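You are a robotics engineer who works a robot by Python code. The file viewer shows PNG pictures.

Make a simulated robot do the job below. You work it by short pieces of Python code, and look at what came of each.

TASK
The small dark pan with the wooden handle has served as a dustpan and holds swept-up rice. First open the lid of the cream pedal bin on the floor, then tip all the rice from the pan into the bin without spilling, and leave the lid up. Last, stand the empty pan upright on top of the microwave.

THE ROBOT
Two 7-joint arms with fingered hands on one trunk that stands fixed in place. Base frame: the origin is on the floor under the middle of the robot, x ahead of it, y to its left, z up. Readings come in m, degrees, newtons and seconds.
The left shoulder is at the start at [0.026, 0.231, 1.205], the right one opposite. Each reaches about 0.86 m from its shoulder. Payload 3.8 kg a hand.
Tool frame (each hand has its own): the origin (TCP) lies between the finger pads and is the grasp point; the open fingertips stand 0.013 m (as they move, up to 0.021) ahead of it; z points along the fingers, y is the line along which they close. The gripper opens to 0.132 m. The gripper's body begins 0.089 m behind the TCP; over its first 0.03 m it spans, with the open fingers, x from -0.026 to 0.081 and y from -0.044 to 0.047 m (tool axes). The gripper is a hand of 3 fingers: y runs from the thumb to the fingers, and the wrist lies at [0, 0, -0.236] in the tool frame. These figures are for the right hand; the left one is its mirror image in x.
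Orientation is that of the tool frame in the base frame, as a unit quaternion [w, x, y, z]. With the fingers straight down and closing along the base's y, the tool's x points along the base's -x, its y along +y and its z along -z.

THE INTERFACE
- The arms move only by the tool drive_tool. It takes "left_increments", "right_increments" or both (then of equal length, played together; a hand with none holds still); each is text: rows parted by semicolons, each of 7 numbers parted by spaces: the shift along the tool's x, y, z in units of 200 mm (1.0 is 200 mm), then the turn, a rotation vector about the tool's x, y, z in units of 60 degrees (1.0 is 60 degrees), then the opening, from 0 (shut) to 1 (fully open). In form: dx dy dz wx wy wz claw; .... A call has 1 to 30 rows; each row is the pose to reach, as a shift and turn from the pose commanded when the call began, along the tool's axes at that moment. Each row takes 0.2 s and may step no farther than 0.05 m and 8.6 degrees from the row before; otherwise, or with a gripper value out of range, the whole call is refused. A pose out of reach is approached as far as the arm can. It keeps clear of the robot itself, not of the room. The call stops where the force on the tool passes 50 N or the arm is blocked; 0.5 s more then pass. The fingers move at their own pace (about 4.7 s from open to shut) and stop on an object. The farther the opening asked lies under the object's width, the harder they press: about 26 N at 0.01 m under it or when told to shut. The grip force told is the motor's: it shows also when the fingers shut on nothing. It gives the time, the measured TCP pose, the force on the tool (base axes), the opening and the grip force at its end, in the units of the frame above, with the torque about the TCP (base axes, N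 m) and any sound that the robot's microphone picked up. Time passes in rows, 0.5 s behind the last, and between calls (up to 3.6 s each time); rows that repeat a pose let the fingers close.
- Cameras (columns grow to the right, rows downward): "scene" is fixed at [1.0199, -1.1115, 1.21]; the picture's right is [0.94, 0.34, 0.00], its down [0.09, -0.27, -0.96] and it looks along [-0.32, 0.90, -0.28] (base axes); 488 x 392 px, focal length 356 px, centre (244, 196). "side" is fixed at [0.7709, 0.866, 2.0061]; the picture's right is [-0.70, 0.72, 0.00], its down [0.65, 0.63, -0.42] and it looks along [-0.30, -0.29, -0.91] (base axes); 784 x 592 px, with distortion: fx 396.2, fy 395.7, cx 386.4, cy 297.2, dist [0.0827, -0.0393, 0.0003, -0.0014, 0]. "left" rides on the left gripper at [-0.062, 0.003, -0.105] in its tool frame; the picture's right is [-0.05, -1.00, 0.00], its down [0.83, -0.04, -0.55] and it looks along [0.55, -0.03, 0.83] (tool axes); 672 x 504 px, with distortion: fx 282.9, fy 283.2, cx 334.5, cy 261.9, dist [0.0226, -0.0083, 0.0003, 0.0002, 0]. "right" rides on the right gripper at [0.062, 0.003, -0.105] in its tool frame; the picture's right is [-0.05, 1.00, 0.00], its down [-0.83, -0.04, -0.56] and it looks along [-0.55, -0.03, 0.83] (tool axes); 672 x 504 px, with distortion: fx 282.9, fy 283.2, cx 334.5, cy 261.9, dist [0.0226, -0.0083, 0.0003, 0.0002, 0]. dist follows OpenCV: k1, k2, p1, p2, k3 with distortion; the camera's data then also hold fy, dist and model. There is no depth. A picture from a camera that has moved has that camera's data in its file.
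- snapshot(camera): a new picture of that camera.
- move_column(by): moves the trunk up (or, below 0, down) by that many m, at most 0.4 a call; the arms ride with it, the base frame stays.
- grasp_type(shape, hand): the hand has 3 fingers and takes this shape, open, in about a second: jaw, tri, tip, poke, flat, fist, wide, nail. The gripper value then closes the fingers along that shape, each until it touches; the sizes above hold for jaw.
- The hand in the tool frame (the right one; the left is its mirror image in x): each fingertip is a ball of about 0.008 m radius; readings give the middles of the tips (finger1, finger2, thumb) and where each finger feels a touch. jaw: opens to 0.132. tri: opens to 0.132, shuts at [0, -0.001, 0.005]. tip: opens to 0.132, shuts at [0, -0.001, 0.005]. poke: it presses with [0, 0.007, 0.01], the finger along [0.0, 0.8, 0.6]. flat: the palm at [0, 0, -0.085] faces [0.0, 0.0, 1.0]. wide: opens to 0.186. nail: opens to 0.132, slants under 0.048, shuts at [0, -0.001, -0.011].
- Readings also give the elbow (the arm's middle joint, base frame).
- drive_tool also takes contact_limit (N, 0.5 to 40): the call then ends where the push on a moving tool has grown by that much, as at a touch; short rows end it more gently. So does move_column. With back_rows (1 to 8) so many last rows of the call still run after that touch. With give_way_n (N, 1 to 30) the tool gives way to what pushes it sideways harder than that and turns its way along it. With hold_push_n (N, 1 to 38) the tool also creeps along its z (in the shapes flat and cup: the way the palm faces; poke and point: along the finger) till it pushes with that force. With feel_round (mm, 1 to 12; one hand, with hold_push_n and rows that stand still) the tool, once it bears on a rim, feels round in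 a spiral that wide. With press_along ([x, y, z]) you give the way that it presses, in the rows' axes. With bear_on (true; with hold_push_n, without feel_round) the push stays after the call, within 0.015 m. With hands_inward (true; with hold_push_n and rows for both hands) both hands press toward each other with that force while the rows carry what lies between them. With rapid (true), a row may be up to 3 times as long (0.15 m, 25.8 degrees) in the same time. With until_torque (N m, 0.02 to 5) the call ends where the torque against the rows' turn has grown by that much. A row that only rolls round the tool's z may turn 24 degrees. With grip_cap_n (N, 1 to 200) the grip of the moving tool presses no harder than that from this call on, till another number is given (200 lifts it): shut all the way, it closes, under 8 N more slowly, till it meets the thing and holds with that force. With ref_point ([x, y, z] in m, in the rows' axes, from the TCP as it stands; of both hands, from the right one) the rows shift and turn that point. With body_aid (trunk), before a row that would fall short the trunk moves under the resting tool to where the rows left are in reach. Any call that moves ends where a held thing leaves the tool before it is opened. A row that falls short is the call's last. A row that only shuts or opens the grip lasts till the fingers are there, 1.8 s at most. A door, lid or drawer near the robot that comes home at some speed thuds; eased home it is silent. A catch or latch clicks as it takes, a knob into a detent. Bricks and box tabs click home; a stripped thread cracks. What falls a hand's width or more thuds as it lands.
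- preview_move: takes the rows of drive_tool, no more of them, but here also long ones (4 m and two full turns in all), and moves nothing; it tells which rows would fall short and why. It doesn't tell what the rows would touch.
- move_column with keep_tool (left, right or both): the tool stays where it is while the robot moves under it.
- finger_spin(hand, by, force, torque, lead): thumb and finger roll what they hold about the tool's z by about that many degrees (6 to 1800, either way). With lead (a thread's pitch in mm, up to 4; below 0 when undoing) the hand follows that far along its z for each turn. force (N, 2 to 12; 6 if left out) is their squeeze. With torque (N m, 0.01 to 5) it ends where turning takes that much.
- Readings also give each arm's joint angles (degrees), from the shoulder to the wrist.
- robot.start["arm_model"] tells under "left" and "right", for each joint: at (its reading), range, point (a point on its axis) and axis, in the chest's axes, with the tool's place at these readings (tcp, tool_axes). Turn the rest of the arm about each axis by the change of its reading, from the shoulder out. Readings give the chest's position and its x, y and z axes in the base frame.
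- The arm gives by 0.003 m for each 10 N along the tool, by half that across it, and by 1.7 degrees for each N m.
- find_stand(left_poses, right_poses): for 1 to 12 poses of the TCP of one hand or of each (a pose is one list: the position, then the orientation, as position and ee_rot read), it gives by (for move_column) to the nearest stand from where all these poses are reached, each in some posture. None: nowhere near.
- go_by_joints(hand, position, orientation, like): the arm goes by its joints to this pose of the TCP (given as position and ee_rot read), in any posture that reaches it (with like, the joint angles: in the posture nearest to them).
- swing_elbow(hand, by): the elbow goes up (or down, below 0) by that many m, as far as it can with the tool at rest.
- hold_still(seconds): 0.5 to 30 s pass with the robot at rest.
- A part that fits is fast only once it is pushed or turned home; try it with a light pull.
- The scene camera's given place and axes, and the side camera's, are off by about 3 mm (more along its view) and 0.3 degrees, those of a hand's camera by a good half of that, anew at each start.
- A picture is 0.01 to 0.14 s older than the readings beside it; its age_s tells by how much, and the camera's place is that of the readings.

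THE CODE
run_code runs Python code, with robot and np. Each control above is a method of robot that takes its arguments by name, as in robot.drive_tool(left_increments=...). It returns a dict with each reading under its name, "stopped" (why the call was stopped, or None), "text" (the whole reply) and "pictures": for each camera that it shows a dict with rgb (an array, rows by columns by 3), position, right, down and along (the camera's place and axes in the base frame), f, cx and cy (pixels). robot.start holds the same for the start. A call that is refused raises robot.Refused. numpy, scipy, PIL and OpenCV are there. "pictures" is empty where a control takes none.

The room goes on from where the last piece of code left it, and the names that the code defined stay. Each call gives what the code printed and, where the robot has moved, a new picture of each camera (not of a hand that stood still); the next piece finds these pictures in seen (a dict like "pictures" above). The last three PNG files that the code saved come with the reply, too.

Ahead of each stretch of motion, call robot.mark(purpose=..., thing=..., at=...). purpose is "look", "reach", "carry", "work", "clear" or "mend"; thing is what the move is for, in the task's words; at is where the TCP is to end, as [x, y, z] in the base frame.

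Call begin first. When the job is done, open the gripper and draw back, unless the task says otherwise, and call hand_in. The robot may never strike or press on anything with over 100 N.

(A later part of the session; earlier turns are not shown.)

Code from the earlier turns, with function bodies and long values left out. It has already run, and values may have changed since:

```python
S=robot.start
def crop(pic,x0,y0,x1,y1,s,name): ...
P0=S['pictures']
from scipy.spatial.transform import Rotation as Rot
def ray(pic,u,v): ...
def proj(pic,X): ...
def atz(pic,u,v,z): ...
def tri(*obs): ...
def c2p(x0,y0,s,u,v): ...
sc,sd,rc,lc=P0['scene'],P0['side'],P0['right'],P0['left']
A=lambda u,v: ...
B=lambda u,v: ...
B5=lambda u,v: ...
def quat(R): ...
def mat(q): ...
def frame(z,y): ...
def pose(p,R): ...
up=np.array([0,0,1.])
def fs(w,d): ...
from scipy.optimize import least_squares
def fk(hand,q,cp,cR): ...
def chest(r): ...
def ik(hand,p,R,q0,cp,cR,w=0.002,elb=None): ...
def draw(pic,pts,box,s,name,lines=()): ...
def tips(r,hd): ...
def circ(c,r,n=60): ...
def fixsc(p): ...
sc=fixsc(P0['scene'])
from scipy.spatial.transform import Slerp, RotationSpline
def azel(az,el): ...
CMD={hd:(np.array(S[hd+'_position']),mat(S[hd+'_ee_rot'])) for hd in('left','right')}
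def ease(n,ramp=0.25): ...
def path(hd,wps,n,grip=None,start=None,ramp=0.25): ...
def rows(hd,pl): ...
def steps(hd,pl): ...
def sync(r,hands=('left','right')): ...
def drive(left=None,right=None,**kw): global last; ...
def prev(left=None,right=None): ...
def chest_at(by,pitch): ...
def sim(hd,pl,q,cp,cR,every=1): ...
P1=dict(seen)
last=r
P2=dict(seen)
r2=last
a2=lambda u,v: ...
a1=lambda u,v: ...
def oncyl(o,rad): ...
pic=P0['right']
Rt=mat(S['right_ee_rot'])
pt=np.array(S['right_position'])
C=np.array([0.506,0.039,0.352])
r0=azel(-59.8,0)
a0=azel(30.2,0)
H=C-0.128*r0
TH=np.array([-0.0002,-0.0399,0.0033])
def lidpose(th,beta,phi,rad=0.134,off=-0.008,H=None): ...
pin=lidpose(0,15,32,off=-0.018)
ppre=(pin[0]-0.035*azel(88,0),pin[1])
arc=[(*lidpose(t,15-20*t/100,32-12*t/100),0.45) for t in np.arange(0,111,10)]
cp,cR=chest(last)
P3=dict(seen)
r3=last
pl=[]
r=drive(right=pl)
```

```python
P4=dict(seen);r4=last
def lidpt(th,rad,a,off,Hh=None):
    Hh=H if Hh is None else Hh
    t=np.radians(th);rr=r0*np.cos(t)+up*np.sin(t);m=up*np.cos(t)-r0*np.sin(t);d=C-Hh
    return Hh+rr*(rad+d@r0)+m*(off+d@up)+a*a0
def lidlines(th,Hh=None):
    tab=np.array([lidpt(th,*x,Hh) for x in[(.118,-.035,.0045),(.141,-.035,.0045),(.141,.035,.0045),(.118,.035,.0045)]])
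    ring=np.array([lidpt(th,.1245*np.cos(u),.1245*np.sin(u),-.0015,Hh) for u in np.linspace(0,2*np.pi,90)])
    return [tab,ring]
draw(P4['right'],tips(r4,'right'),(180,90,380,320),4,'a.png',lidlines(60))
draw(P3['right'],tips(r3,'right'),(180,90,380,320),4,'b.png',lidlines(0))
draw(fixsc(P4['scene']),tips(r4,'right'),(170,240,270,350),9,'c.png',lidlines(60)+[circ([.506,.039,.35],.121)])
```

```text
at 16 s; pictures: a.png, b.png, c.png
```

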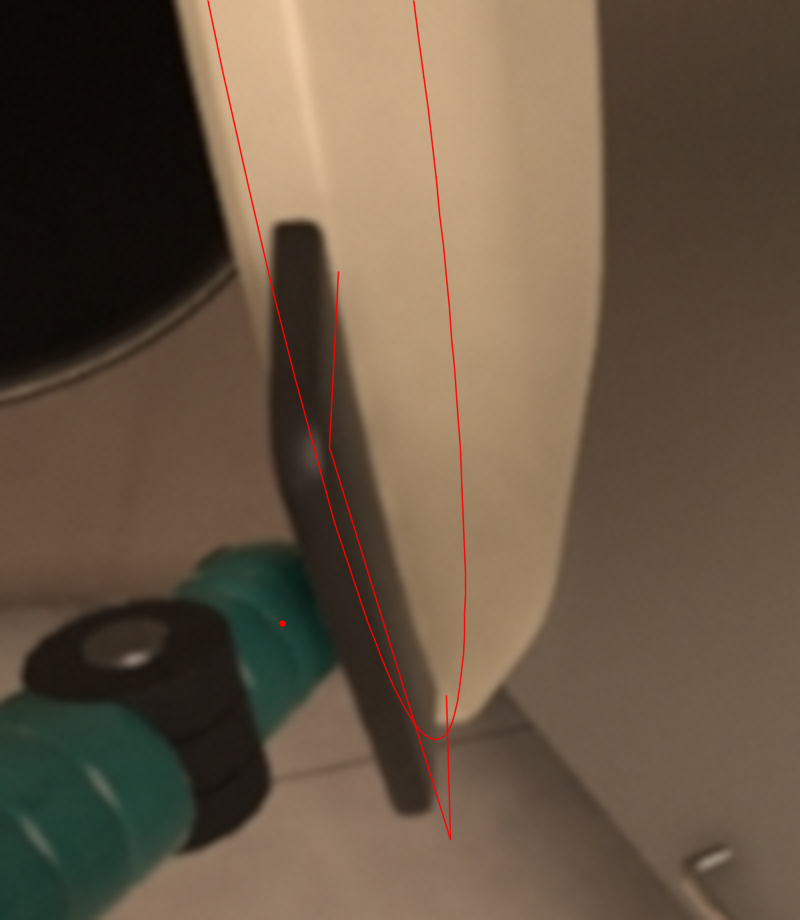

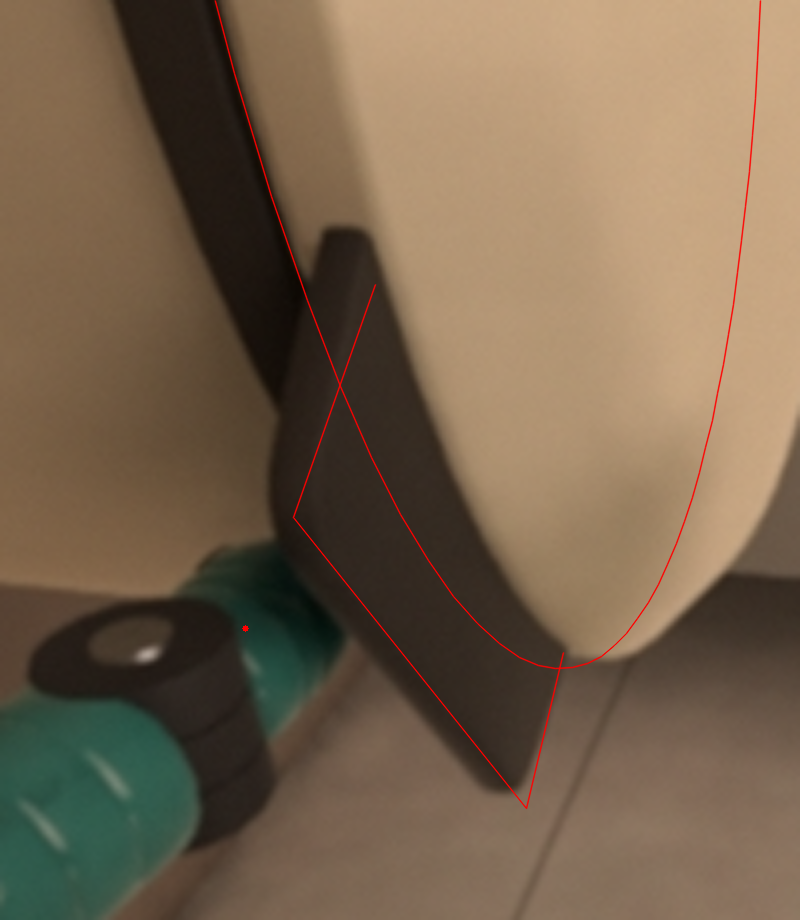

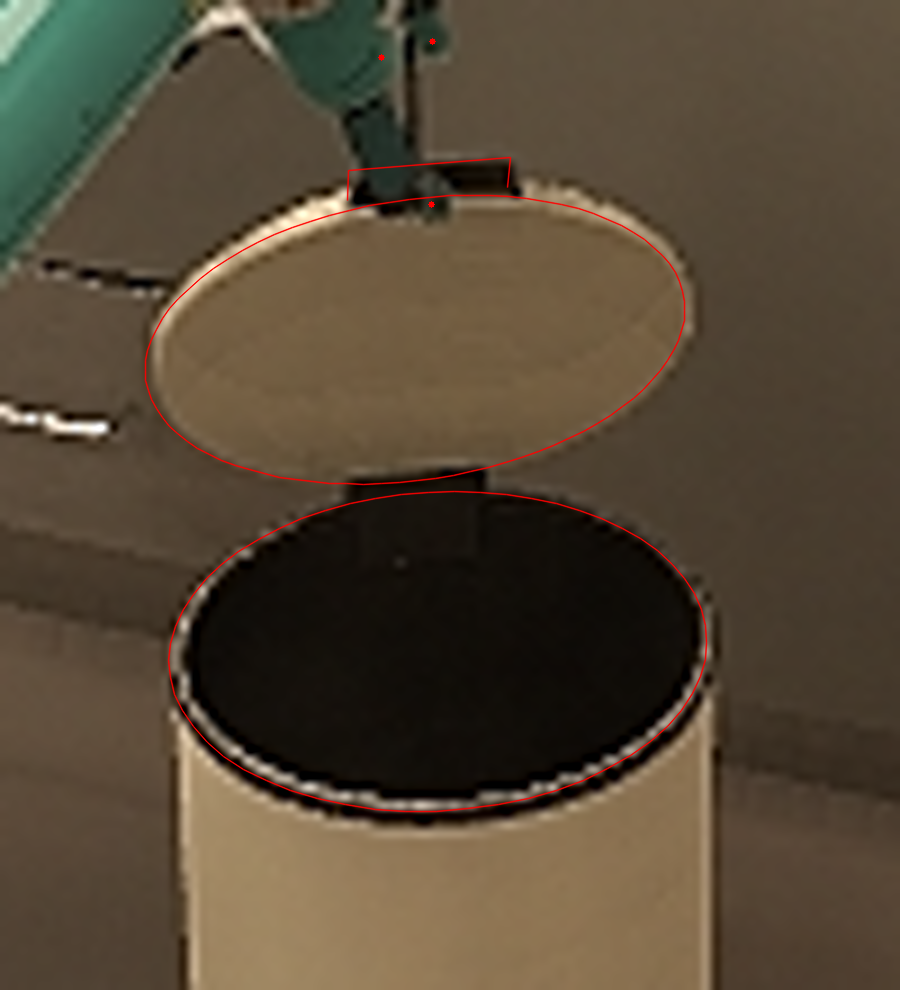

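```python
def lp(t,beta,phi,g,rad=0.130,off=-0.008):
    global TH
    TH=np.array([0,-(0.0102+g*0.066),0.0035])
    return (*lidpose(t,beta,phi,rad=rad,off=off),g)
pl=[]
for i,s in enumerate(ease(14,0.3)):
    pl.append(lp(60+32*s,-5-6*s,22-8*s,0.45-(0.45-0.14)*min(1,(i+1)/9),rad=0.131-0.002*s))
ext=[lp(t,-11-(t-92)*.3,14,0.14,0.129) for t in(96,100,104,108,112)]
prev(right=pl+ext);sim('right',pl+ext,last['right_joint angles'],cp,cR,3)
robot.mark(purpose='work',thing='lid of the cream pedal bin',at=pl[-1][0].round(3).tolist())
r=drive(right=pl);print(tips(r,'right'))
```

```text
R (np.float64(0.0184), np.float64(2.85))
every row is in reach
right fingertips at the last pose, as now bent (base frame): [[0.356, 0.266, 0.583], [0.375, 0.28, 0.589], [0.409, 0.209, 0.594]]
0 [ 82.  37. -31. 117.  67. -84. -42.] e 0.000 0.0 elb [ 0.373 -0.332  0.627] wr [ 0.48  -0.096  0.777]
3 [ 87.  34. -35. 117.  65. -88. -38.] e 0.000 0.0 elb [ 0.391 -0.308  0.64 ] wr [ 0.468 -0.064  0.795]
6 [ 96.  28. -42. 115.  61. -96. -31.] e 0.000 0.0 elb [ 0.417 -0.258  0.664] wr [ 0.445 -0.004  0.82 ]
9 [ 104.   20.  -48.  109.   59. -102.  -26.] e 0.000 0.0 elb [ 0.429 -0.2    0.69 ] wr [0.419 0.061 0.837]
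12 [ 108.   14.  -51.  105.   58. -106.  -24.] e 0.000 0.0 elb [ 0.43  -0.162  0.705] wr [0.402 0.103 0.842]
15 [ 113.    7.  -56.   98.   56. -108.  -22.] e 0.000 0.0 elb [ 0.421 -0.115  0.722] wr [0.371 0.156 0.84 ]
18 [ 118.   -5.  -62.   84.   53. -109.  -21.] e 0.000 0.0 elb [ 0.392 -0.05   0.743] wr [0.329 0.23  0.824]
right err [ 0.0015 -0.0003 -0.0002] [ 0.2  -0.08 -0.24]
time_s: 19.6
left_position: [0.7395, 0.364, 1.0437]
left_ee_rot: [0.413, -0.195, 0.885, 0.09]
left_ft_force: [-0.1, -1.2, -0.1]
left_ft_torque: [0.0, 0.02, -0.01]
left_grip_width: 0.0591
left_finger_force: 0.1
left_shape: jaw
left_fingertips: [[-0.0122, 0.0371, 0.0067], [0.0116, 0.0369, 0.0063], [0.0002, -0.0395, 0.0045]]
left_joint angles: [169.2, 70.3, -89.3, 63.1, -108.5, 89.3, -44.6]
left_elbow: [0.353, 0.3976, 1.0269]
right_position: [0.4318, 0.1654, 0.6152]
right_ee_rot: [0.098, -0.269, 0.952, 0.108]
right_ft_force: [-0.6, 0.0, -0.7]
right_ft_torque: [0.01, -0.02, 0.02]
right_grip_width: 0.0187
right_finger_force: 0.0
right_shape: jaw
right_fingertips: [[0.0118, 0.0161, 0.0048], [-0.0114, 0.0168, 0.0052], [-0.0001, -0.019, 0.004]]
right_joint angles: [112.8, 17.5, -56.8, 104.5, 63.0, -100.0, -20.4]
right_elbow: [0.4425, -0.1701, 0.7344]
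right joints allow a turn about the tool's z of: [200.0, -160.0]
trunk travel left (down, up): [-0.137, 0.345]
chest position: [0.0941, 0.0006, 0.8396]
chest axes: [[0.7411, -0.0001, -0.6714], [0.0, 1.0, -0.0001], [0.6714, 0.0001, 0.7411]]
[[0.414  0.1742 0.6102]
 [0.433  0.1863 0.6156]
 [0.4425 0.1507 0.6085]]
at 20 s; pictures: scene, right, side
```

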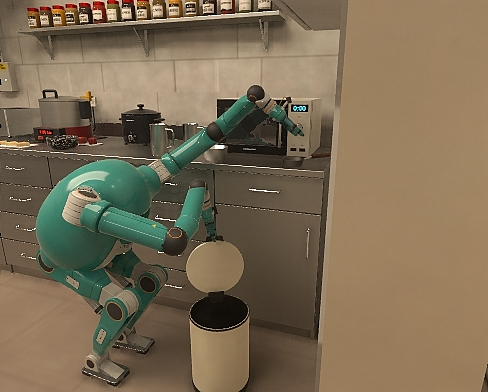

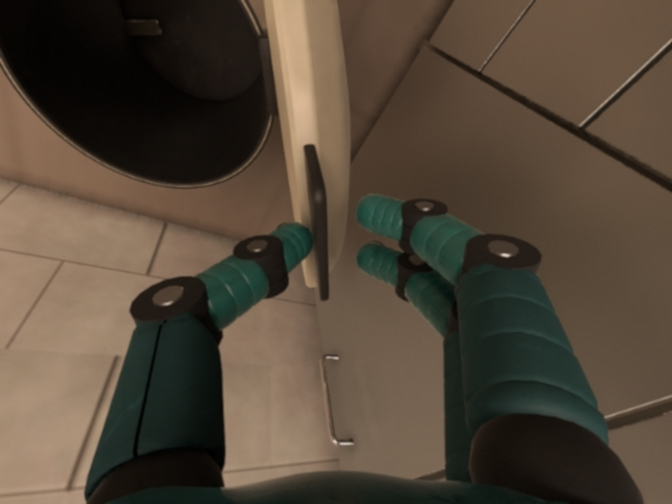

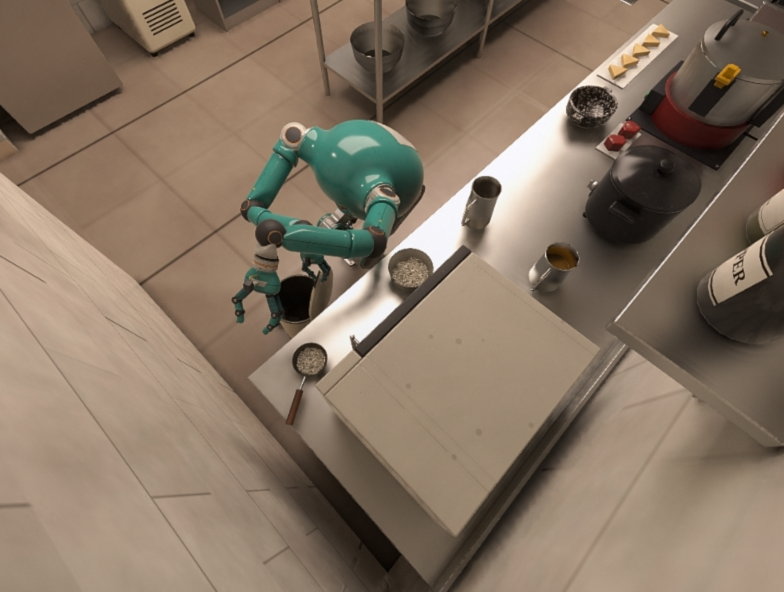

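```python
P5=dict(seen);r5=last
pl=[lp(92+9*s,-11-3*s,14,0.14,0.129) for s in ease(10,0.2)]
robot.mark(purpose='work',thing='lid of the cream pedal bin',at=pl[-1][0].round(3).tolist())
r=drive(right=pl,contact_limit=2.5);print(tips(r,'right'))
pic=r['pictures'].get('right') or robot.snapshot(camera='right')['pictures']['right']
d=tips(r,'right')[2]-H;thn=np.degrees(np.arctan2(d@up,d@r0))+1.8;print('lid angle',thn)
draw(pic,tips(r,'right'),(0,0,450,330),2.2,'a.png',lidlines(thn)+[circ([.506,.039,.35],.121)])
```

```text
right err [ 0.0144 -0.024   0.0031] [ 3.17  1.59 -0.38]
time_s: 21.3
left_position: [0.7393, 0.3639, 1.0439]
left_ee_rot: [0.413, -0.195, 0.885, 0.09]
left_ft_force: [-0.2, -0.8, 0.1]
left_ft_torque: [0.04, -0.01, 0.02]
left_grip_width: 0.0591
left_finger_force: 0.0
left_shape: jaw
left_fingertips: [[-0.0122, 0.0371, 0.0067], [0.0116, 0.0369, 0.0063], [0.0002, -0.0395, 0.0045]]
left_joint angles: [169.2, 70.3, -89.3, 63.1, -108.5, 89.3, -44.6]
left_elbow: [0.353, 0.3976, 1.0269]
right_position: [0.424, 0.1768, 0.6132]
right_ee_rot: [0.103, -0.277, 0.952, 0.086]
right_ft_force: [0.6, -2.0, -0.4]
right_ft_torque: [-0.02, 0.0, -0.01]
right_grip_width: 0.0188
right_finger_force: 0.1
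right_shape: jaw
right_fingertips: [[0.0118, 0.0161, 0.0048], [-0.0114, 0.0168, 0.0052], [0.0, -0.0206, 0.0036]]
right_touch: [-, -, [0.0002, -0.0126, 0.0062]]
right_joint angles: [115.7, 15.1, -59.6, 102.1, 63.3, -100.3, -19.1]
right_elbow: [0.4436, -0.1524, 0.7461]
right joints allow a turn about the tool's z of: [200.0, -160.0]
trunk travel left (down, up): [-0.137, 0.345]
chest position: [0.0941, 0.0004, 0.8396]
chest axes: [[0.7412, 0.0001, -0.6713], [0.0, 1.0, 0.0001], [0.6713, -0.0001, 0.7412]]
stopped in row 6 (right hand): the force on the tool changed by as much as was asked; the commanded pose now lies on the row's line, as far along as the tool got
[[0.4062 0.1852 0.6074]
 [0.425  0.1977 0.6128]
 [0.4358 0.1605 0.6075]]
lid angle 94.55755570371184
at 21 s; pictures: scene, right, side, a.png
```

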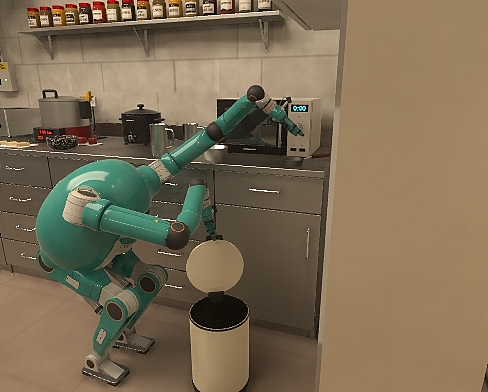

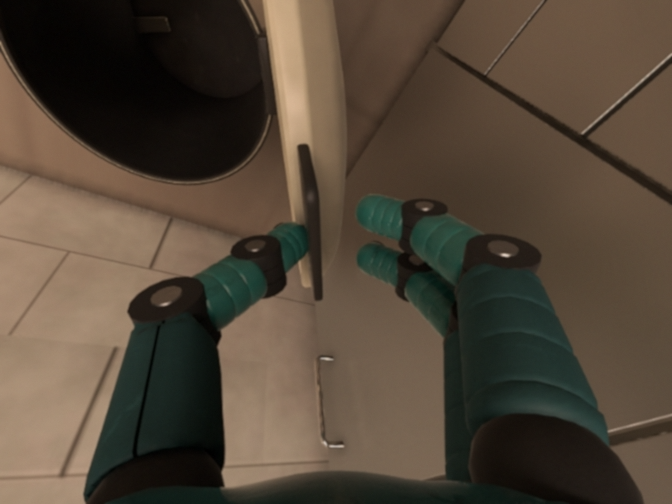

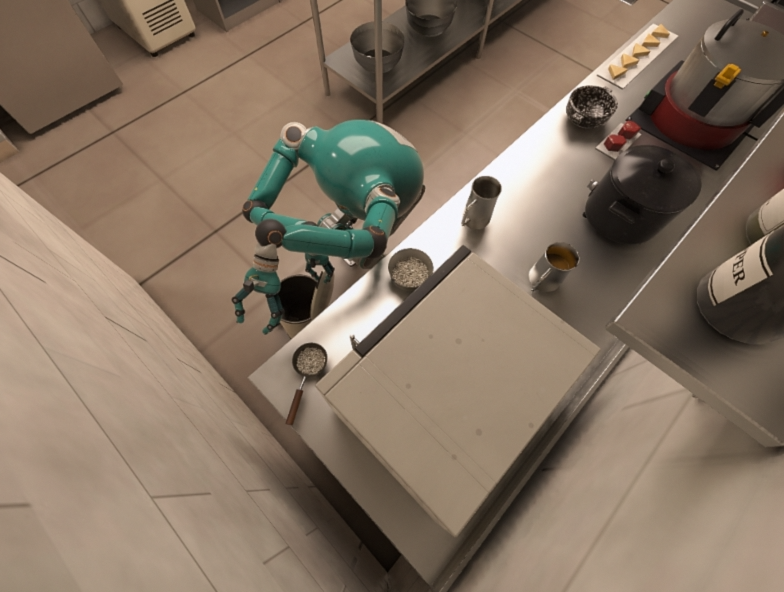

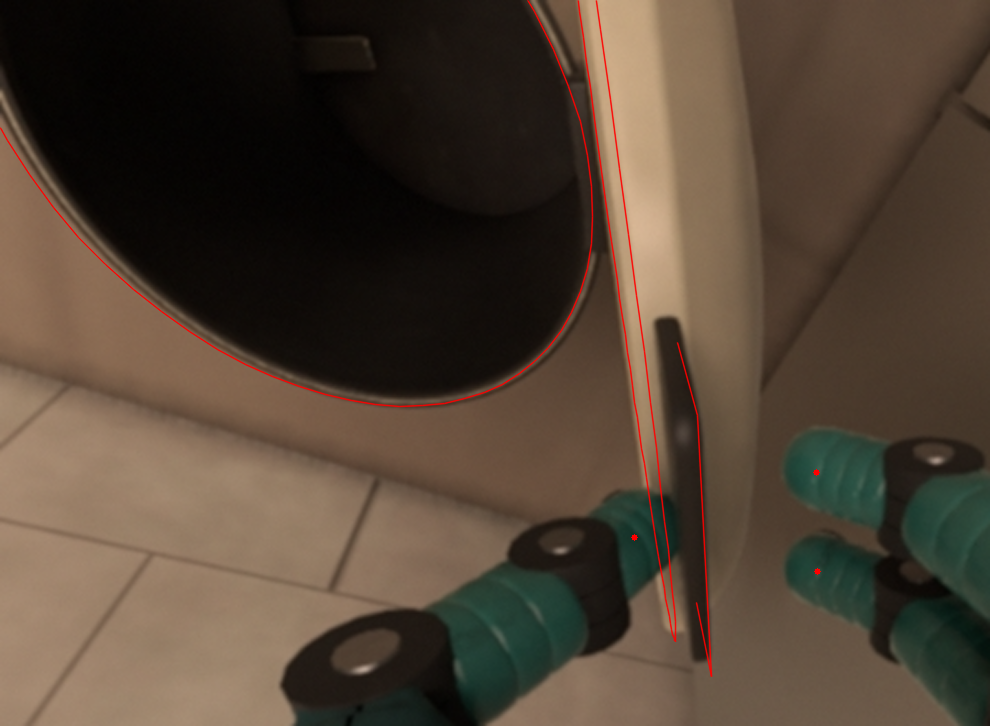

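```python
p,R=CMD['right']
Rpark=frame(azel(78,-25),up)
ppark=np.array([0.42,-0.31,0.53])
w1=(p+0.007*r0+0.012*up,R);w2=(p+0.010*r0+0.05*up,R)
Rm=Slerp([0,1],Rot.from_matrix([R,Rpark]))([0.22,0.6]).as_matrix()
w3=(np.array([0.45,0.07,0.675]),Rm[0]);w4=(np.array([0.45,-0.12,0.62]),Rm[1])
pl=path('right',[w1,w2,w3,w4,(ppark,Rpark)],22,ramp=0.35)
pl=[(a,b,0.14 if i<7 else 0.45) for i,(a,b,g) in enumerate(pl)]
for a in pl[:10]:print(a[0])
r=prev(right=pl);sim('right',pl,last['right_joint angles'],cp,cR,5)
if r['text'].startswith('every row'):
    robot.mark(purpose='clear',thing='lid of the cream pedal bin',at=ppark.tolist())
    r=drive(right=pl)
```

```text
[0.425  0.1751 0.6158]
[0.4273 0.1711 0.6237]
[0.4282 0.1696 0.641 ]
[0.4289 0.1684 0.6623]
[0.432  0.1598 0.6676]
[0.4392 0.1348 0.6718]
[0.4474 0.0965 0.6744]
[0.45   0.0573 0.6746]
[0.45   0.0199 0.6689]
[ 0.45   -0.0179  0.6583]
R (np.float64(0.0402), np.float64(5.28))
every row is in reach
right fingertips at the last pose, as now bent (base frame): [[0.41, -0.297, 0.547], [0.434, -0.302, 0.547], [0.418, -0.316, 0.514]]
0 [ 116.   15.  -59.  102.   64. -100.  -19.] e 0.000 0.0 elb [ 0.442 -0.155  0.745] wr [0.39  0.123 0.844]
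5 [ 115.   23.  -50.  110.   70. -103.  -17.] e 0.000 0.0 elb [ 0.453 -0.199  0.755] wr [0.41  0.062 0.895]
10 [ 76.  55. -17. 134.  82. -88. -26.] e 0.000 0.0 elb [ 0.34  -0.43   0.665] wr [ 0.428 -0.198  0.832]
15 [ 29.  50.  23. 121. 102. -82. -63.] e 0.000 0.0 elb [ 0.129 -0.484  0.607] wr [ 0.405 -0.423  0.705]
20 [ 22.  45.  30. 105. 110. -88. -77.] e 0.000 0.0 elb [ 0.083 -0.472  0.597] wr [ 0.376 -0.517  0.632]
21 [ 22.  45.  31. 105. 111. -88. -78.] e 0.000 0.0 elb [ 0.082 -0.472  0.596] wr [ 0.375 -0.519  0.63 ]
right err [-0.0021 -0.0012  0.0022] [-0.72  0.02  0.12]
time_s: 26.1
left_position: [0.7396, 0.364, 1.0434]
left_ee_rot: [0.413, -0.195, 0.885, 0.09]
left_ft_force: [-0.2, -0.1, 0.3]
left_ft_torque: [-0.01, 0.01, 0.02]
left_grip_width: 0.0591
left_finger_force: 0.0
left_shape: jaw
left_fingertips: [[-0.0122, 0.0371, 0.0067], [0.0116, 0.0369, 0.0063], [0.0002, -0.0395, 0.0045]]
left_joint angles: [169.2, 70.3, -89.3, 63.1, -108.5, 89.3, -44.6]
left_elbow: [0.3503, 0.3958, 1.028]
right_position: [0.4179, -0.3112, 0.5322]
right_ee_rot: [0.056, 0.087, 0.842, 0.529]
right_ft_force: [1.0, -0.2, -0.6]
right_ft_torque: [-0.03, -0.02, 0.02]
right_grip_width: 0.0593
right_finger_force: 0.1
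right_shape: jaw
right_fingertips: [[0.0115, 0.0378, 0.0046], [-0.0123, 0.0382, 0.0054], [0.0001, -0.039, 0.0033]]
right_joint angles: [12.3, 61.6, 21.1, 104.9, 125.7, -71.2, -86.4]
right_elbow: [0.0763, -0.5282, 0.6742]
right joints allow a turn about the tool's z of: [280.0, -100.0]
trunk travel left (down, up): [-0.137, 0.345]
chest position: [0.0942, 0.0005, 0.8395]
chest axes: [[0.741, 0.0, -0.6715], [0.0, 1.0, 0.0], [0.6715, 0.0, 0.741]]
at 26 s; pictures: scene, right, side
```

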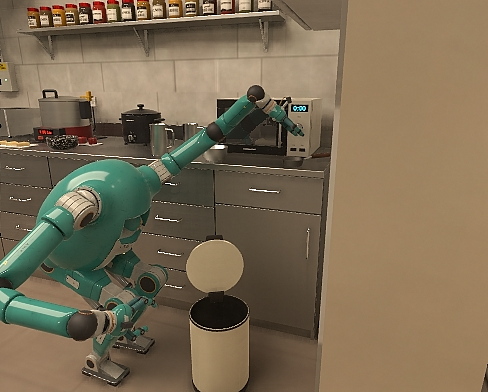

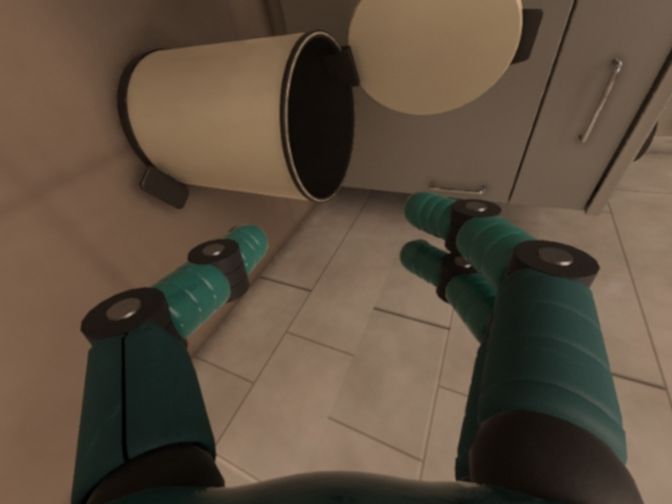

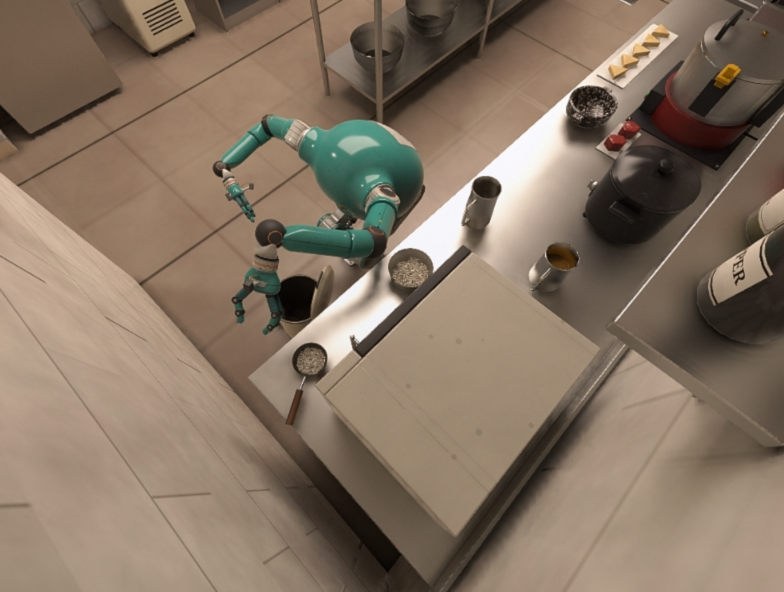

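```python
P6=dict(seen);r6=last
crop(P1['left'],130,80,240,220,7,'a.png')
crop(P6['side'],275,335,340,430,10,'b.png')
crop(P1['right'],490,50,590,200,7,'c.png')
```

```text
at 26 s; pictures: a.png, b.png, c.png
```

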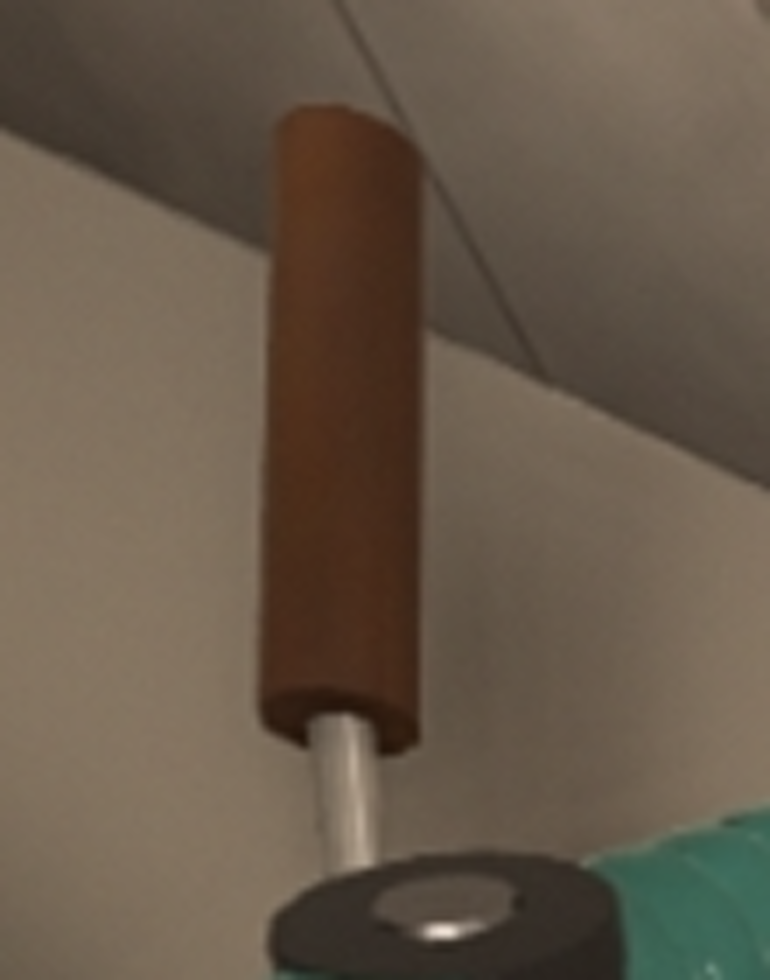

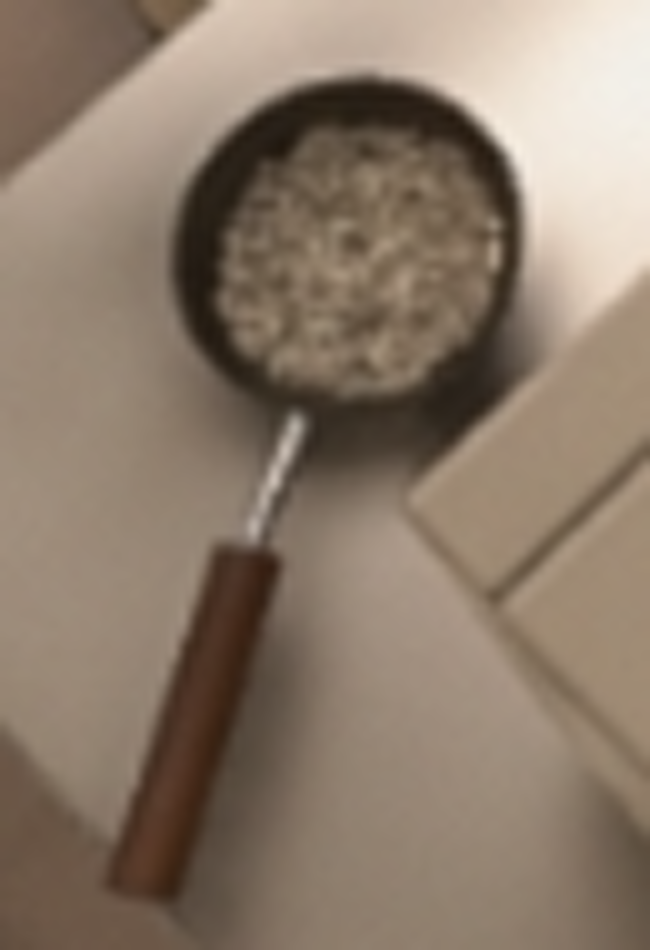

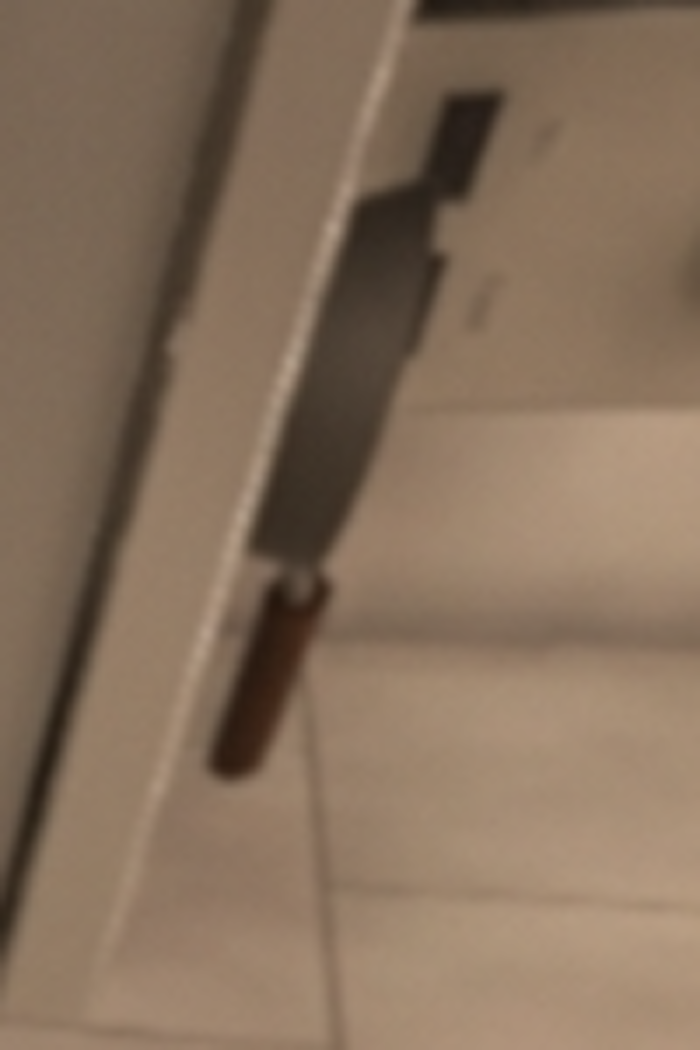

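```python
L1=lambda u,v:(P1['left'],*c2p(130,80,7,u,v));D6=lambda u,v:(P6['side'],*c2p(275,335,10,u,v));R1=lambda u,v:(P1['right'],*c2p(490,50,7,u,v))
hs,e1=tri(L1(340,722),D6(248,550),R1(300,585));he,e2=tri(L1(350,143),D6(141,890),R1(233,762))
print(hs,e1,he,e2)
print(tri(L1(340,722),D6(248,550)),tri(L1(350,143),D6(141,890)))
d=he-hs;print('len',np.linalg.norm(d),'az',np.degrees(np.arctan2(d[1],d[0])),'el',np.degrees(np.arcsin(d[2]/np.linalg.norm(d))))
for u in(262,422):
    o,rr=ray(*L1(u,650));nn=np.cross(rr,d);nn/=np.linalg.norm(nn);print('side dist',(hs-o)@nn)
Q=np.array([atz(*D6(*p),0.912)[:2] for p in[(170,260),(523,230),(365,73),(330,412),(230,130),(480,115),(215,362),(470,355)]])
s=least_squares(lambda x:np.linalg.norm(Q-x[:2],axis=1)-x[2],[.7,.5,.05]);print('pan',s.x,s.fun)
print('counter corner',tri((P1['left'],346,203),(sd,*B(44,378)),(sc,*A(937,605))))
print('mw handle top',tri((sc,*A(632,175)),(sd,*B5(562,484))))
```

```text
[0.7705 0.5398 0.9141] [0.0012, 0.0026, 0.0025] [0.8479 0.5882 0.919 ] [0.0021, 0.0017, 0.0018]
(array([0.7712, 0.539 , 0.9169]), [0.0011, 0.0011]) (array([0.8471, 0.5876, 0.9224]), [0.0007, 0.0007])
len 0.0914184335897307 az 32.01868924117291 el 3.0725085893128985
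side dist 0.010270021416463788
side dist -0.008562753495088728
pan [0.6961 0.4911 0.0492] [ 0.0007 -0.0005 -0.0002 -0.     -0.0005  0.0006 -0.0004  0.0002]
counter corner (array([0.8471, 0.397 , 0.8797]), [0.0024, 0.0018, 0.001])
mw handle top (array([0.6043, 0.5934, 1.1206]), [0.0022, 0.0022])
at 26 s; pictures: none, as the robot has not moved
```

```python
hs=np.array([0.7705,0.540,0.915]);hdir=azel(32,3.2)
h=azel(32,0);n=azel(122,0)
Rpan0=np.column_stack([h,n,up]);ppan0=np.array([0.695,0.4925,0.911])
Rg=frame(azel(32,-44),n);gp=hs+0.018*hdir;pg=gp-0.0035*Rg[:,2]
Rrel=Rpan0.T@Rg;prel=Rpan0.T@(pg-ppan0)
def tool_from_pan(p,R): return p+R@prel,R@Rrel
def panpose(lip,az,psi,al):
    Rz=Rot.from_euler('z',az,degrees=True).as_matrix();d=azel(psi,0)
    Rt=Rot.from_rotvec(np.cross(up,d)*np.radians(al)).as_matrix();R=Rz@Rt
    return np.array(lip)-R@(0.049*d),R
lidpts=np.array([lidpt(94,rr*np.cos(u),rr*np.sin(u),o) for rr,o in((0.125,0),(0.1,0.02),(0.06,0),(0,0)) for u in np.linspace(0,2*np.pi,40)]+[lidpt(94,.141,a,0) for a in(-.035,0,.035)])
rimpts=circ([.506,.039,.35],.121)
def segd(P,a,b):
    t=np.clip((P-a)@(b-a)/((b-a)@(b-a)),0,1);return np.linalg.norm(P-a-t[:,None]*(b-a),axis=1).min()
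def clear(pts,pt,Rt,pp,Rp,obst):
    return dict(up=segd(obst,pts[1],pts[3])-.055,fore=segd(obst,pts[3],pts[5])-.045,hand=segd(obst,pts[5],pt-.04*Rt[:,2])-.06,cam=np.linalg.norm(obst-(pt+Rt@[-.062,0,-.105]),axis=1).min()-.025,
      pan=np.linalg.norm(obst-(pp-.01*Rp[:,2]),axis=1).min()-.052,hdl=segd(obst,pp,pp+.18*Rp[:,0])-.012)
for by in(-0.2,-0.27):
  c=chest_at(by,11+(-by)*97)
  qg,e,er,pts=ik('left',pg,Rg,np.array([150,70,-100,70,-105,70,-30.]),*c);print('by',by,'grasp',qg.round(0),round(e,4),pts[3],pts[5])
  for az in(-40,-20,0,15):
    for psi in(-70,):
      for zl in(0.50,0.45):
        pp,Rp=panpose([.506,.03,zl],az,psi,112);pt,Rt=tool_from_pan(pp,Rp)
        q=qg
        for al,z in((0,.85),(0,.65),(40,.58),(80,zl+.02),(112,zl)):
            q,e,er,pts=ik('left',*tool_from_pan(*panpose([.506,.03,z],az,psi,al)),q,*c)
        print(az,psi,zl,q.round(0),'e %.3f %.1f'%(e,er),'elb',pts[3].round(2),'wr',pts[5].round(2),{k:round(v,2) for k,v in clear(pts,pt,Rt,pp,Rp,lidpts).items()}.__repr__().replace('np.float64',''))
```

```text
by -0.2 grasp [ 129.   74. -102.   51.  -99.   53.  -45.] 0.0 [0.3409 0.4411 1.0756] [0.6394 0.4581 1.0826]
-40 -70 0.5 [  78.  -19. -135.   11. -164.   86.  -71.] e 0.023 3.5 elb [0.24 0.06 0.74] wr [ 0.37 -0.1   0.53] {'up': (0.16), 'fore': (0.12), 'hand': (0.14), 'cam': (0.25), 'pan': (0.1), 'hdl': (0.15)}
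-40 -70 0.45 [  75.  -18. -137.   11. -164.   83.  -68.] e 0.047 6.8 elb [0.23 0.07 0.73] wr [ 0.36 -0.08  0.51] {'up': (0.16), 'fore': (0.1), 'hand': (0.12), 'cam': (0.25), 'pan': (0.1), 'hdl': (0.15)}
-20 -70 0.5 [  82.  -18. -119.   11. -163.   94.  -75.] e 0.051 7.7 elb [0.26 0.06 0.76] wr [ 0.4  -0.11  0.56] {'up': (0.16), 'fore': (0.13), 'hand': (0.16), 'cam': (0.26), 'pan': (0.11), 'hdl': (0.15)}
-20 -70 0.45 [  78.  -17. -121.   11. -164.   90.  -73.] e 0.073 10.9 elb [0.25 0.07 0.75] wr [ 0.39 -0.09  0.54] {'up': (0.16), 'fore': (0.11), 'hand': (0.14), 'cam': (0.26), 'pan': (0.1), 'hdl': (0.15)}
0 -70 0.5 [  85.  -15. -107.   11. -160.  103.  -76.] e 0.077 11.5 elb [0.28 0.06 0.77] wr [ 0.44 -0.11  0.58] {'up': (0.16), 'fore': (0.13), 'hand': (0.14), 'cam': (0.25), 'pan': (0.11), 'hdl': (0.16)}
0 -70 0.45 [  81.  -15. -107.   11. -162.   99.  -73.] e 0.097 14.6 elb [0.27 0.07 0.76] wr [ 0.42 -0.09  0.56] {'up': (0.15), 'fore': (0.12), 'hand': (0.14), 'cam': (0.25), 'pan': (0.1), 'hdl': (0.15)}
15 -70 0.5 [  87.  -13. -103.   11. -152.  110.  -74.] e 0.095 13.8 elb [0.29 0.06 0.78] wr [ 0.47 -0.1   0.6 ] {'up': (0.16), 'fore': (0.13), 'hand': (0.12), 'cam': (0.24), 'pan': (0.11), 'hdl': (0.12)}
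15 -70 0.45 [  84.  -13. -103.   11. -153.  106.  -71.] e 0.114 16.8 elb [0.28 0.07 0.77] wr [ 0.45 -0.08  0.57] {'up': (0.15), 'fore': (0.12), 'hand': (0.12), 'cam': (0.24), 'pan': (0.1), 'hdl': (0.12)}
by -0.27 grasp [ 143.   77. -100.   51. -100.   61.  -50.] 0.0 [0.3455 0.4429 1.0293] [0.6394 0.4581 1.0826]
-40 -70 0.5 [ 100.  -11. -135.   38. -154.  102.  -68.] e 0.000 0.0 elb [0.32 0.06 0.73] wr [ 0.38 -0.12  0.5 ] {'up': (0.1), 'fore': (0.1), 'hand': (0.16), 'cam': (0.25), 'pan': (0.1), 'hdl': (0.15)}
-40 -70 0.45 [  85.  -18. -134.   11. -164.   89.  -72.] e 0.011 1.6 elb [0.25 0.05 0.68] wr [ 0.38 -0.11  0.46] {'up': (0.11), 'fore': (0.09), 'hand': (0.15), 'cam': (0.25), 'pan': (0.1), 'hdl': (0.15)}
-20 -70 0.5 [  93.  -18. -124.   11. -155.  100.  -78.] e 0.019 2.8 elb [0.28 0.04 0.71] wr [ 0.43 -0.14  0.52] {'up': (0.12), 'fore': (0.11), 'hand': (0.16), 'cam': (0.26), 'pan': (0.11), 'hdl': (0.15)}
-20 -70 0.45 [  89.  -17. -120.   11. -162.   97.  -76.] e 0.039 5.8 elb [0.27 0.05 0.69] wr [ 0.41 -0.12  0.49] {'up': (0.11), 'fore': (0.1), 'hand': (0.15), 'cam': (0.26), 'pan': (0.1), 'hdl': (0.15)}
0 -70 0.5 [  96.  -15. -114.   11. -151.  109.  -79.] e 0.046 6.7 elb [0.3  0.05 0.72] wr [ 0.47 -0.13  0.55] {'up': (0.12), 'fore': (0.11), 'hand': (0.14), 'cam': (0.25), 'pan': (0.11), 'hdl': (0.16)}
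0 -70 0.45 [  92.  -14. -110.   11. -157.  105.  -76.] e 0.064 9.5 elb [0.29 0.05 0.71] wr [ 0.45 -0.12  0.52] {'up': (0.11), 'fore': (0.1), 'hand': (0.14), 'cam': (0.25), 'pan': (0.1), 'hdl': (0.15)}
15 -70 0.5 [  99.  -13. -118.   11. -136.  115.  -76.] e 0.063 8.9 elb [0.32 0.05 0.73] wr [ 0.5  -0.12  0.56] {'up': (0.11), 'fore': (0.11), 'hand': (0.12), 'cam': (0.24), 'pan': (0.11), 'hdl': (0.12)}
15 -70 0.45 [  94.  -12. -105.   11. -150.  112.  -74.] e 0.082 11.7 elb [0.31 0.06 0.72] wr [ 0.48 -0.1   0.53] {'up': (0.11), 'fore': (0.1), 'hand': (0.12), 'cam': (0.24), 'pan': (0.1), 'hdl': (0.12)}
at 26 s; pictures: none, as the robot has not moved
```

```python
c=chest(r6)
for az in(-45,-60,-75,-90):
    for psi in(-75,):
      for zl in(0.50,0.45):
        pp,Rp=panpose([.506,.035,zl],az,psi,115);pt,Rt=tool_from_pan(pp,Rp)
        b=robot.find_stand(left_poses=[pose(pt,Rt)])['by']
        print('az',az,'zl',zl,'stand',b)
        for elb in([.4,.1,.7],[.33,.22,.62],[.2,.28,.55]):
            q,e,er,pts=ik('left',pt,Rt,np.array([90,10,-110,70,-150,90,-60.]),*c,w=0.0003,elb=np.array(elb))
            print('   ',q.round(0),'e %.3f %.1f'%(e,er),'elb',pts[3].round(2),'wr',pts[5].round(2),{k:round(float(v),2) for k,v in clear(pts,pt,Rt,pp,Rp,lidpts).items()})
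crop(P6['scene'],20,140,270,392,4,'a.png')
```

```text
az -45 zl 0.5 stand -0.1
    [ 126.   -6. -141.   76. -145.  115.  -52.] e 0.000 0.0 elb [0.39 0.05 0.75] wr [ 0.36 -0.09  0.49] {'up': 0.1, 'fore': 0.1, 'hand': 0.13, 'cam': 0.24, 'pan': 0.1, 'hdl': 0.14}
    [ 126.   -6. -141.   76. -145.  115.  -52.] e 0.000 0.0 elb [0.39 0.05 0.75] wr [ 0.36 -0.09  0.49] {'up': 0.1, 'fore': 0.1, 'hand': 0.13, 'cam': 0.24, 'pan': 0.1, 'hdl': 0.14}
    [ 126.   -6. -141.   76. -145.  115.  -52.] e 0.000 0.0 elb [0.39 0.05 0.75] wr [ 0.36 -0.09  0.49] {'up': 0.1, 'fore': 0.1, 'hand': 0.13, 'cam': 0.24, 'pan': 0.1, 'hdl': 0.14}
az -45 zl 0.45 stand -0.1
    [ 112.   -3. -134.   64. -164.  115.  -62.] e 0.000 0.0 elb [0.38 0.08 0.68] wr [ 0.36 -0.09  0.44] {'up': 0.03, 'fore': 0.04, 'hand': 0.13, 'cam': 0.24, 'pan': 0.1, 'hdl': 0.14}
    [ 112.   -3. -134.   64. -164.  115.  -62.] e 0.000 0.0 elb [0.38 0.08 0.68] wr [ 0.36 -0.09  0.44] {'up': 0.03, 'fore': 0.04, 'hand': 0.13, 'cam': 0.24, 'pan': 0.1, 'hdl': 0.14}
    [ 112.   -3. -134.   64. -164.  115.  -62.] e 0.000 0.0 elb [0.38 0.08 0.68] wr [ 0.36 -0.09  0.44] {'up': 0.03, 'fore': 0.04, 'hand': 0.13, 'cam': 0.24, 'pan': 0.1, 'hdl': 0.14}
az -60 zl 0.5 stand 0.0
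    [ 129.   -5. -146.   87. -155.  115.  -47.] e 0.000 0.0 elb [0.4  0.05 0.76] wr [ 0.33 -0.05  0.49] {'up': 0.11, 'fore': 0.08, 'hand': 0.08, 'cam': 0.21, 'pan': 0.1, 'hdl': 0.14}
    [ 128.   -5. -145.   87. -155.  115.  -47.] e 0.000 0.0 elb [0.4  0.05 0.76] wr [ 0.33 -0.05  0.49] {'up': 0.11, 'fore': 0.08, 'hand': 0.09, 'cam': 0.21, 'pan': 0.1, 'hdl': 0.14}
    [ 128.   -5. -145.   87. -155.  115.  -47.] e 0.000 0.0 elb [0.4  0.05 0.76] wr [ 0.33 -0.05  0.49] {'up': 0.11, 'fore': 0.08, 'hand': 0.09, 'cam': 0.21, 'pan': 0.1, 'hdl': 0.14}
az -60 zl 0.45 stand -0.1
    [ 117.   -4. -145.   76. -164.  113.  -52.] e 0.000 0.0 elb [0.39 0.07 0.7 ] wr [ 0.33 -0.05  0.44] {'up': 0.06, 'fore': 0.05, 'hand': 0.09, 'cam': 0.21, 'pan': 0.09, 'hdl': 0.14}
    [ 117.   -4. -145.   76. -164.  113.  -52.] e 0.000 0.0 elb [0.39 0.07 0.7 ] wr [ 0.33 -0.05  0.44] {'up': 0.06, 'fore': 0.05, 'hand': 0.09, 'cam': 0.21, 'pan': 0.09, 'hdl': 0.14}
    [ 117.   -4. -145.   76. -164.  113.  -52.] e 0.000 0.0 elb [0.39 0.07 0.7 ] wr [ 0.33 -0.05  0.44] {'up': 0.06, 'fore': 0.05, 'hand': 0.09, 'cam': 0.21, 'pan': 0.09, 'hdl': 0.14}
az -75 zl 0.5 stand 0.0
    [ 132.   -4. -147.   97. -164.  115.  -45.] e 0.010 3.1 elb [0.4  0.05 0.78] wr [ 0.31 -0.02  0.5 ] {'up': 0.13, 'fore': 0.07, 'hand': 0.06, 'cam': 0.18, 'pan': 0.09, 'hdl': 0.13}
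    [ 132.   -4. -147.   97. -164.  115.  -45.] e 0.010 3.1 elb [0.4  0.05 0.78] wr [ 0.31 -0.02  0.5 ] {'up': 0.13, 'fore': 0.07, 'hand': 0.06, 'cam': 0.18, 'pan': 0.09, 'hdl': 0.13}
    [ 131.   -4. -147.   97. -164.  115.  -45.] e 0.010 3.1 elb [0.4  0.05 0.78] wr [ 0.31 -0.02  0.5 ] {'up': 0.13, 'fore': 0.07, 'hand': 0.06, 'cam': 0.18, 'pan': 0.09, 'hdl': 0.13}
az -75 zl 0.45 stand None
    [ 125.   -6. -147.   89. -164.  113.  -47.] e 0.020 6.2 elb [0.39 0.06 0.74] wr [ 0.3  -0.03  0.47] {'up': 0.1, 'fore': 0.07, 'hand': 0.07, 'cam': 0.18, 'pan': 0.09, 'hdl': 0.13}
    [ 125.   -6. -147.   89. -164.  113.  -47.] e 0.020 6.2 elb [0.39 0.06 0.74] wr [ 0.3  -0.03  0.47] {'up': 0.1, 'fore': 0.07, 'hand': 0.07, 'cam': 0.18, 'pan': 0.09, 'hdl': 0.13}
    [ 124.   -6. -147.   89. -164.  113.  -47.] e 0.020 6.2 elb [0.39 0.06 0.74] wr [ 0.3  -0.03  0.47] {'up': 0.09, 'fore': 0.07, 'hand': 0.07, 'cam': 0.18, 'pan': 0.09, 'hdl': 0.13}
az -90 zl 0.5 stand 0.0
    [ 138.   -8. -147.  107. -164.  115.  -41.] e 0.039 10.0 elb [0.39 0.03 0.81] wr [ 0.28 -0.01  0.53] {'up': 0.16, 'fore': 0.07, 'hand': 0.06, 'cam': 0.15, 'pan': 0.09, 'hdl': 0.13}
    [ 138.   -8. -147.  107. -164.  115.  -41.] e 0.039 10.0 elb [0.39 0.03 0.81] wr [ 0.28 -0.01  0.53] {'up': 0.16, 'fore': 0.07, 'hand': 0.06, 'cam': 0.15, 'pan': 0.09, 'hdl': 0.13}
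    [ 138.   -8. -147.  107. -164.  115.  -41.] e 0.039 10.0 elb [0.39 0.03 0.81] wr [ 0.28 -0.01  0.53] {'up': 0.16, 'fore': 0.07, 'hand': 0.06, 'cam': 0.15, 'pan': 0.09, 'hdl': 0.13}
az -90 zl 0.45 stand 0.0
    [ 132.   -9. -147.  100. -164.  113.  -44.] e 0.050 13.2 elb [0.39 0.03 0.77] wr [ 0.27 -0.02  0.5 ] {'up': 0.13, 'fore': 0.08, 'hand': 0.06, 'cam': 0.15, 'pan': 0.09, 'hdl': 0.13}
    [ 132.   -9. -147.  100. -164.  113.  -44.] e 0.050 13.2 elb [0.39 0.03 0.77] wr [ 0.27 -0.02  0.5 ] {'up': 0.13, 'fore': 0.08, 'hand': 0.06, 'cam': 0.15, 'pan': 0.09, 'hdl': 0.13}
    [ 132.   -9. -147.  100. -164.  113.  -44.] e 0.050 13.2 elb [0.39 0.03 0.77] wr [ 0.27 -0.02  0.5 ] {'up': 0.13, 'fore': 0.08, 'hand': 0.06, 'cam': 0.15, 'pan': 0.09, 'hdl': 0.13}
at 26 s; pictures: scene, side, a.png
```

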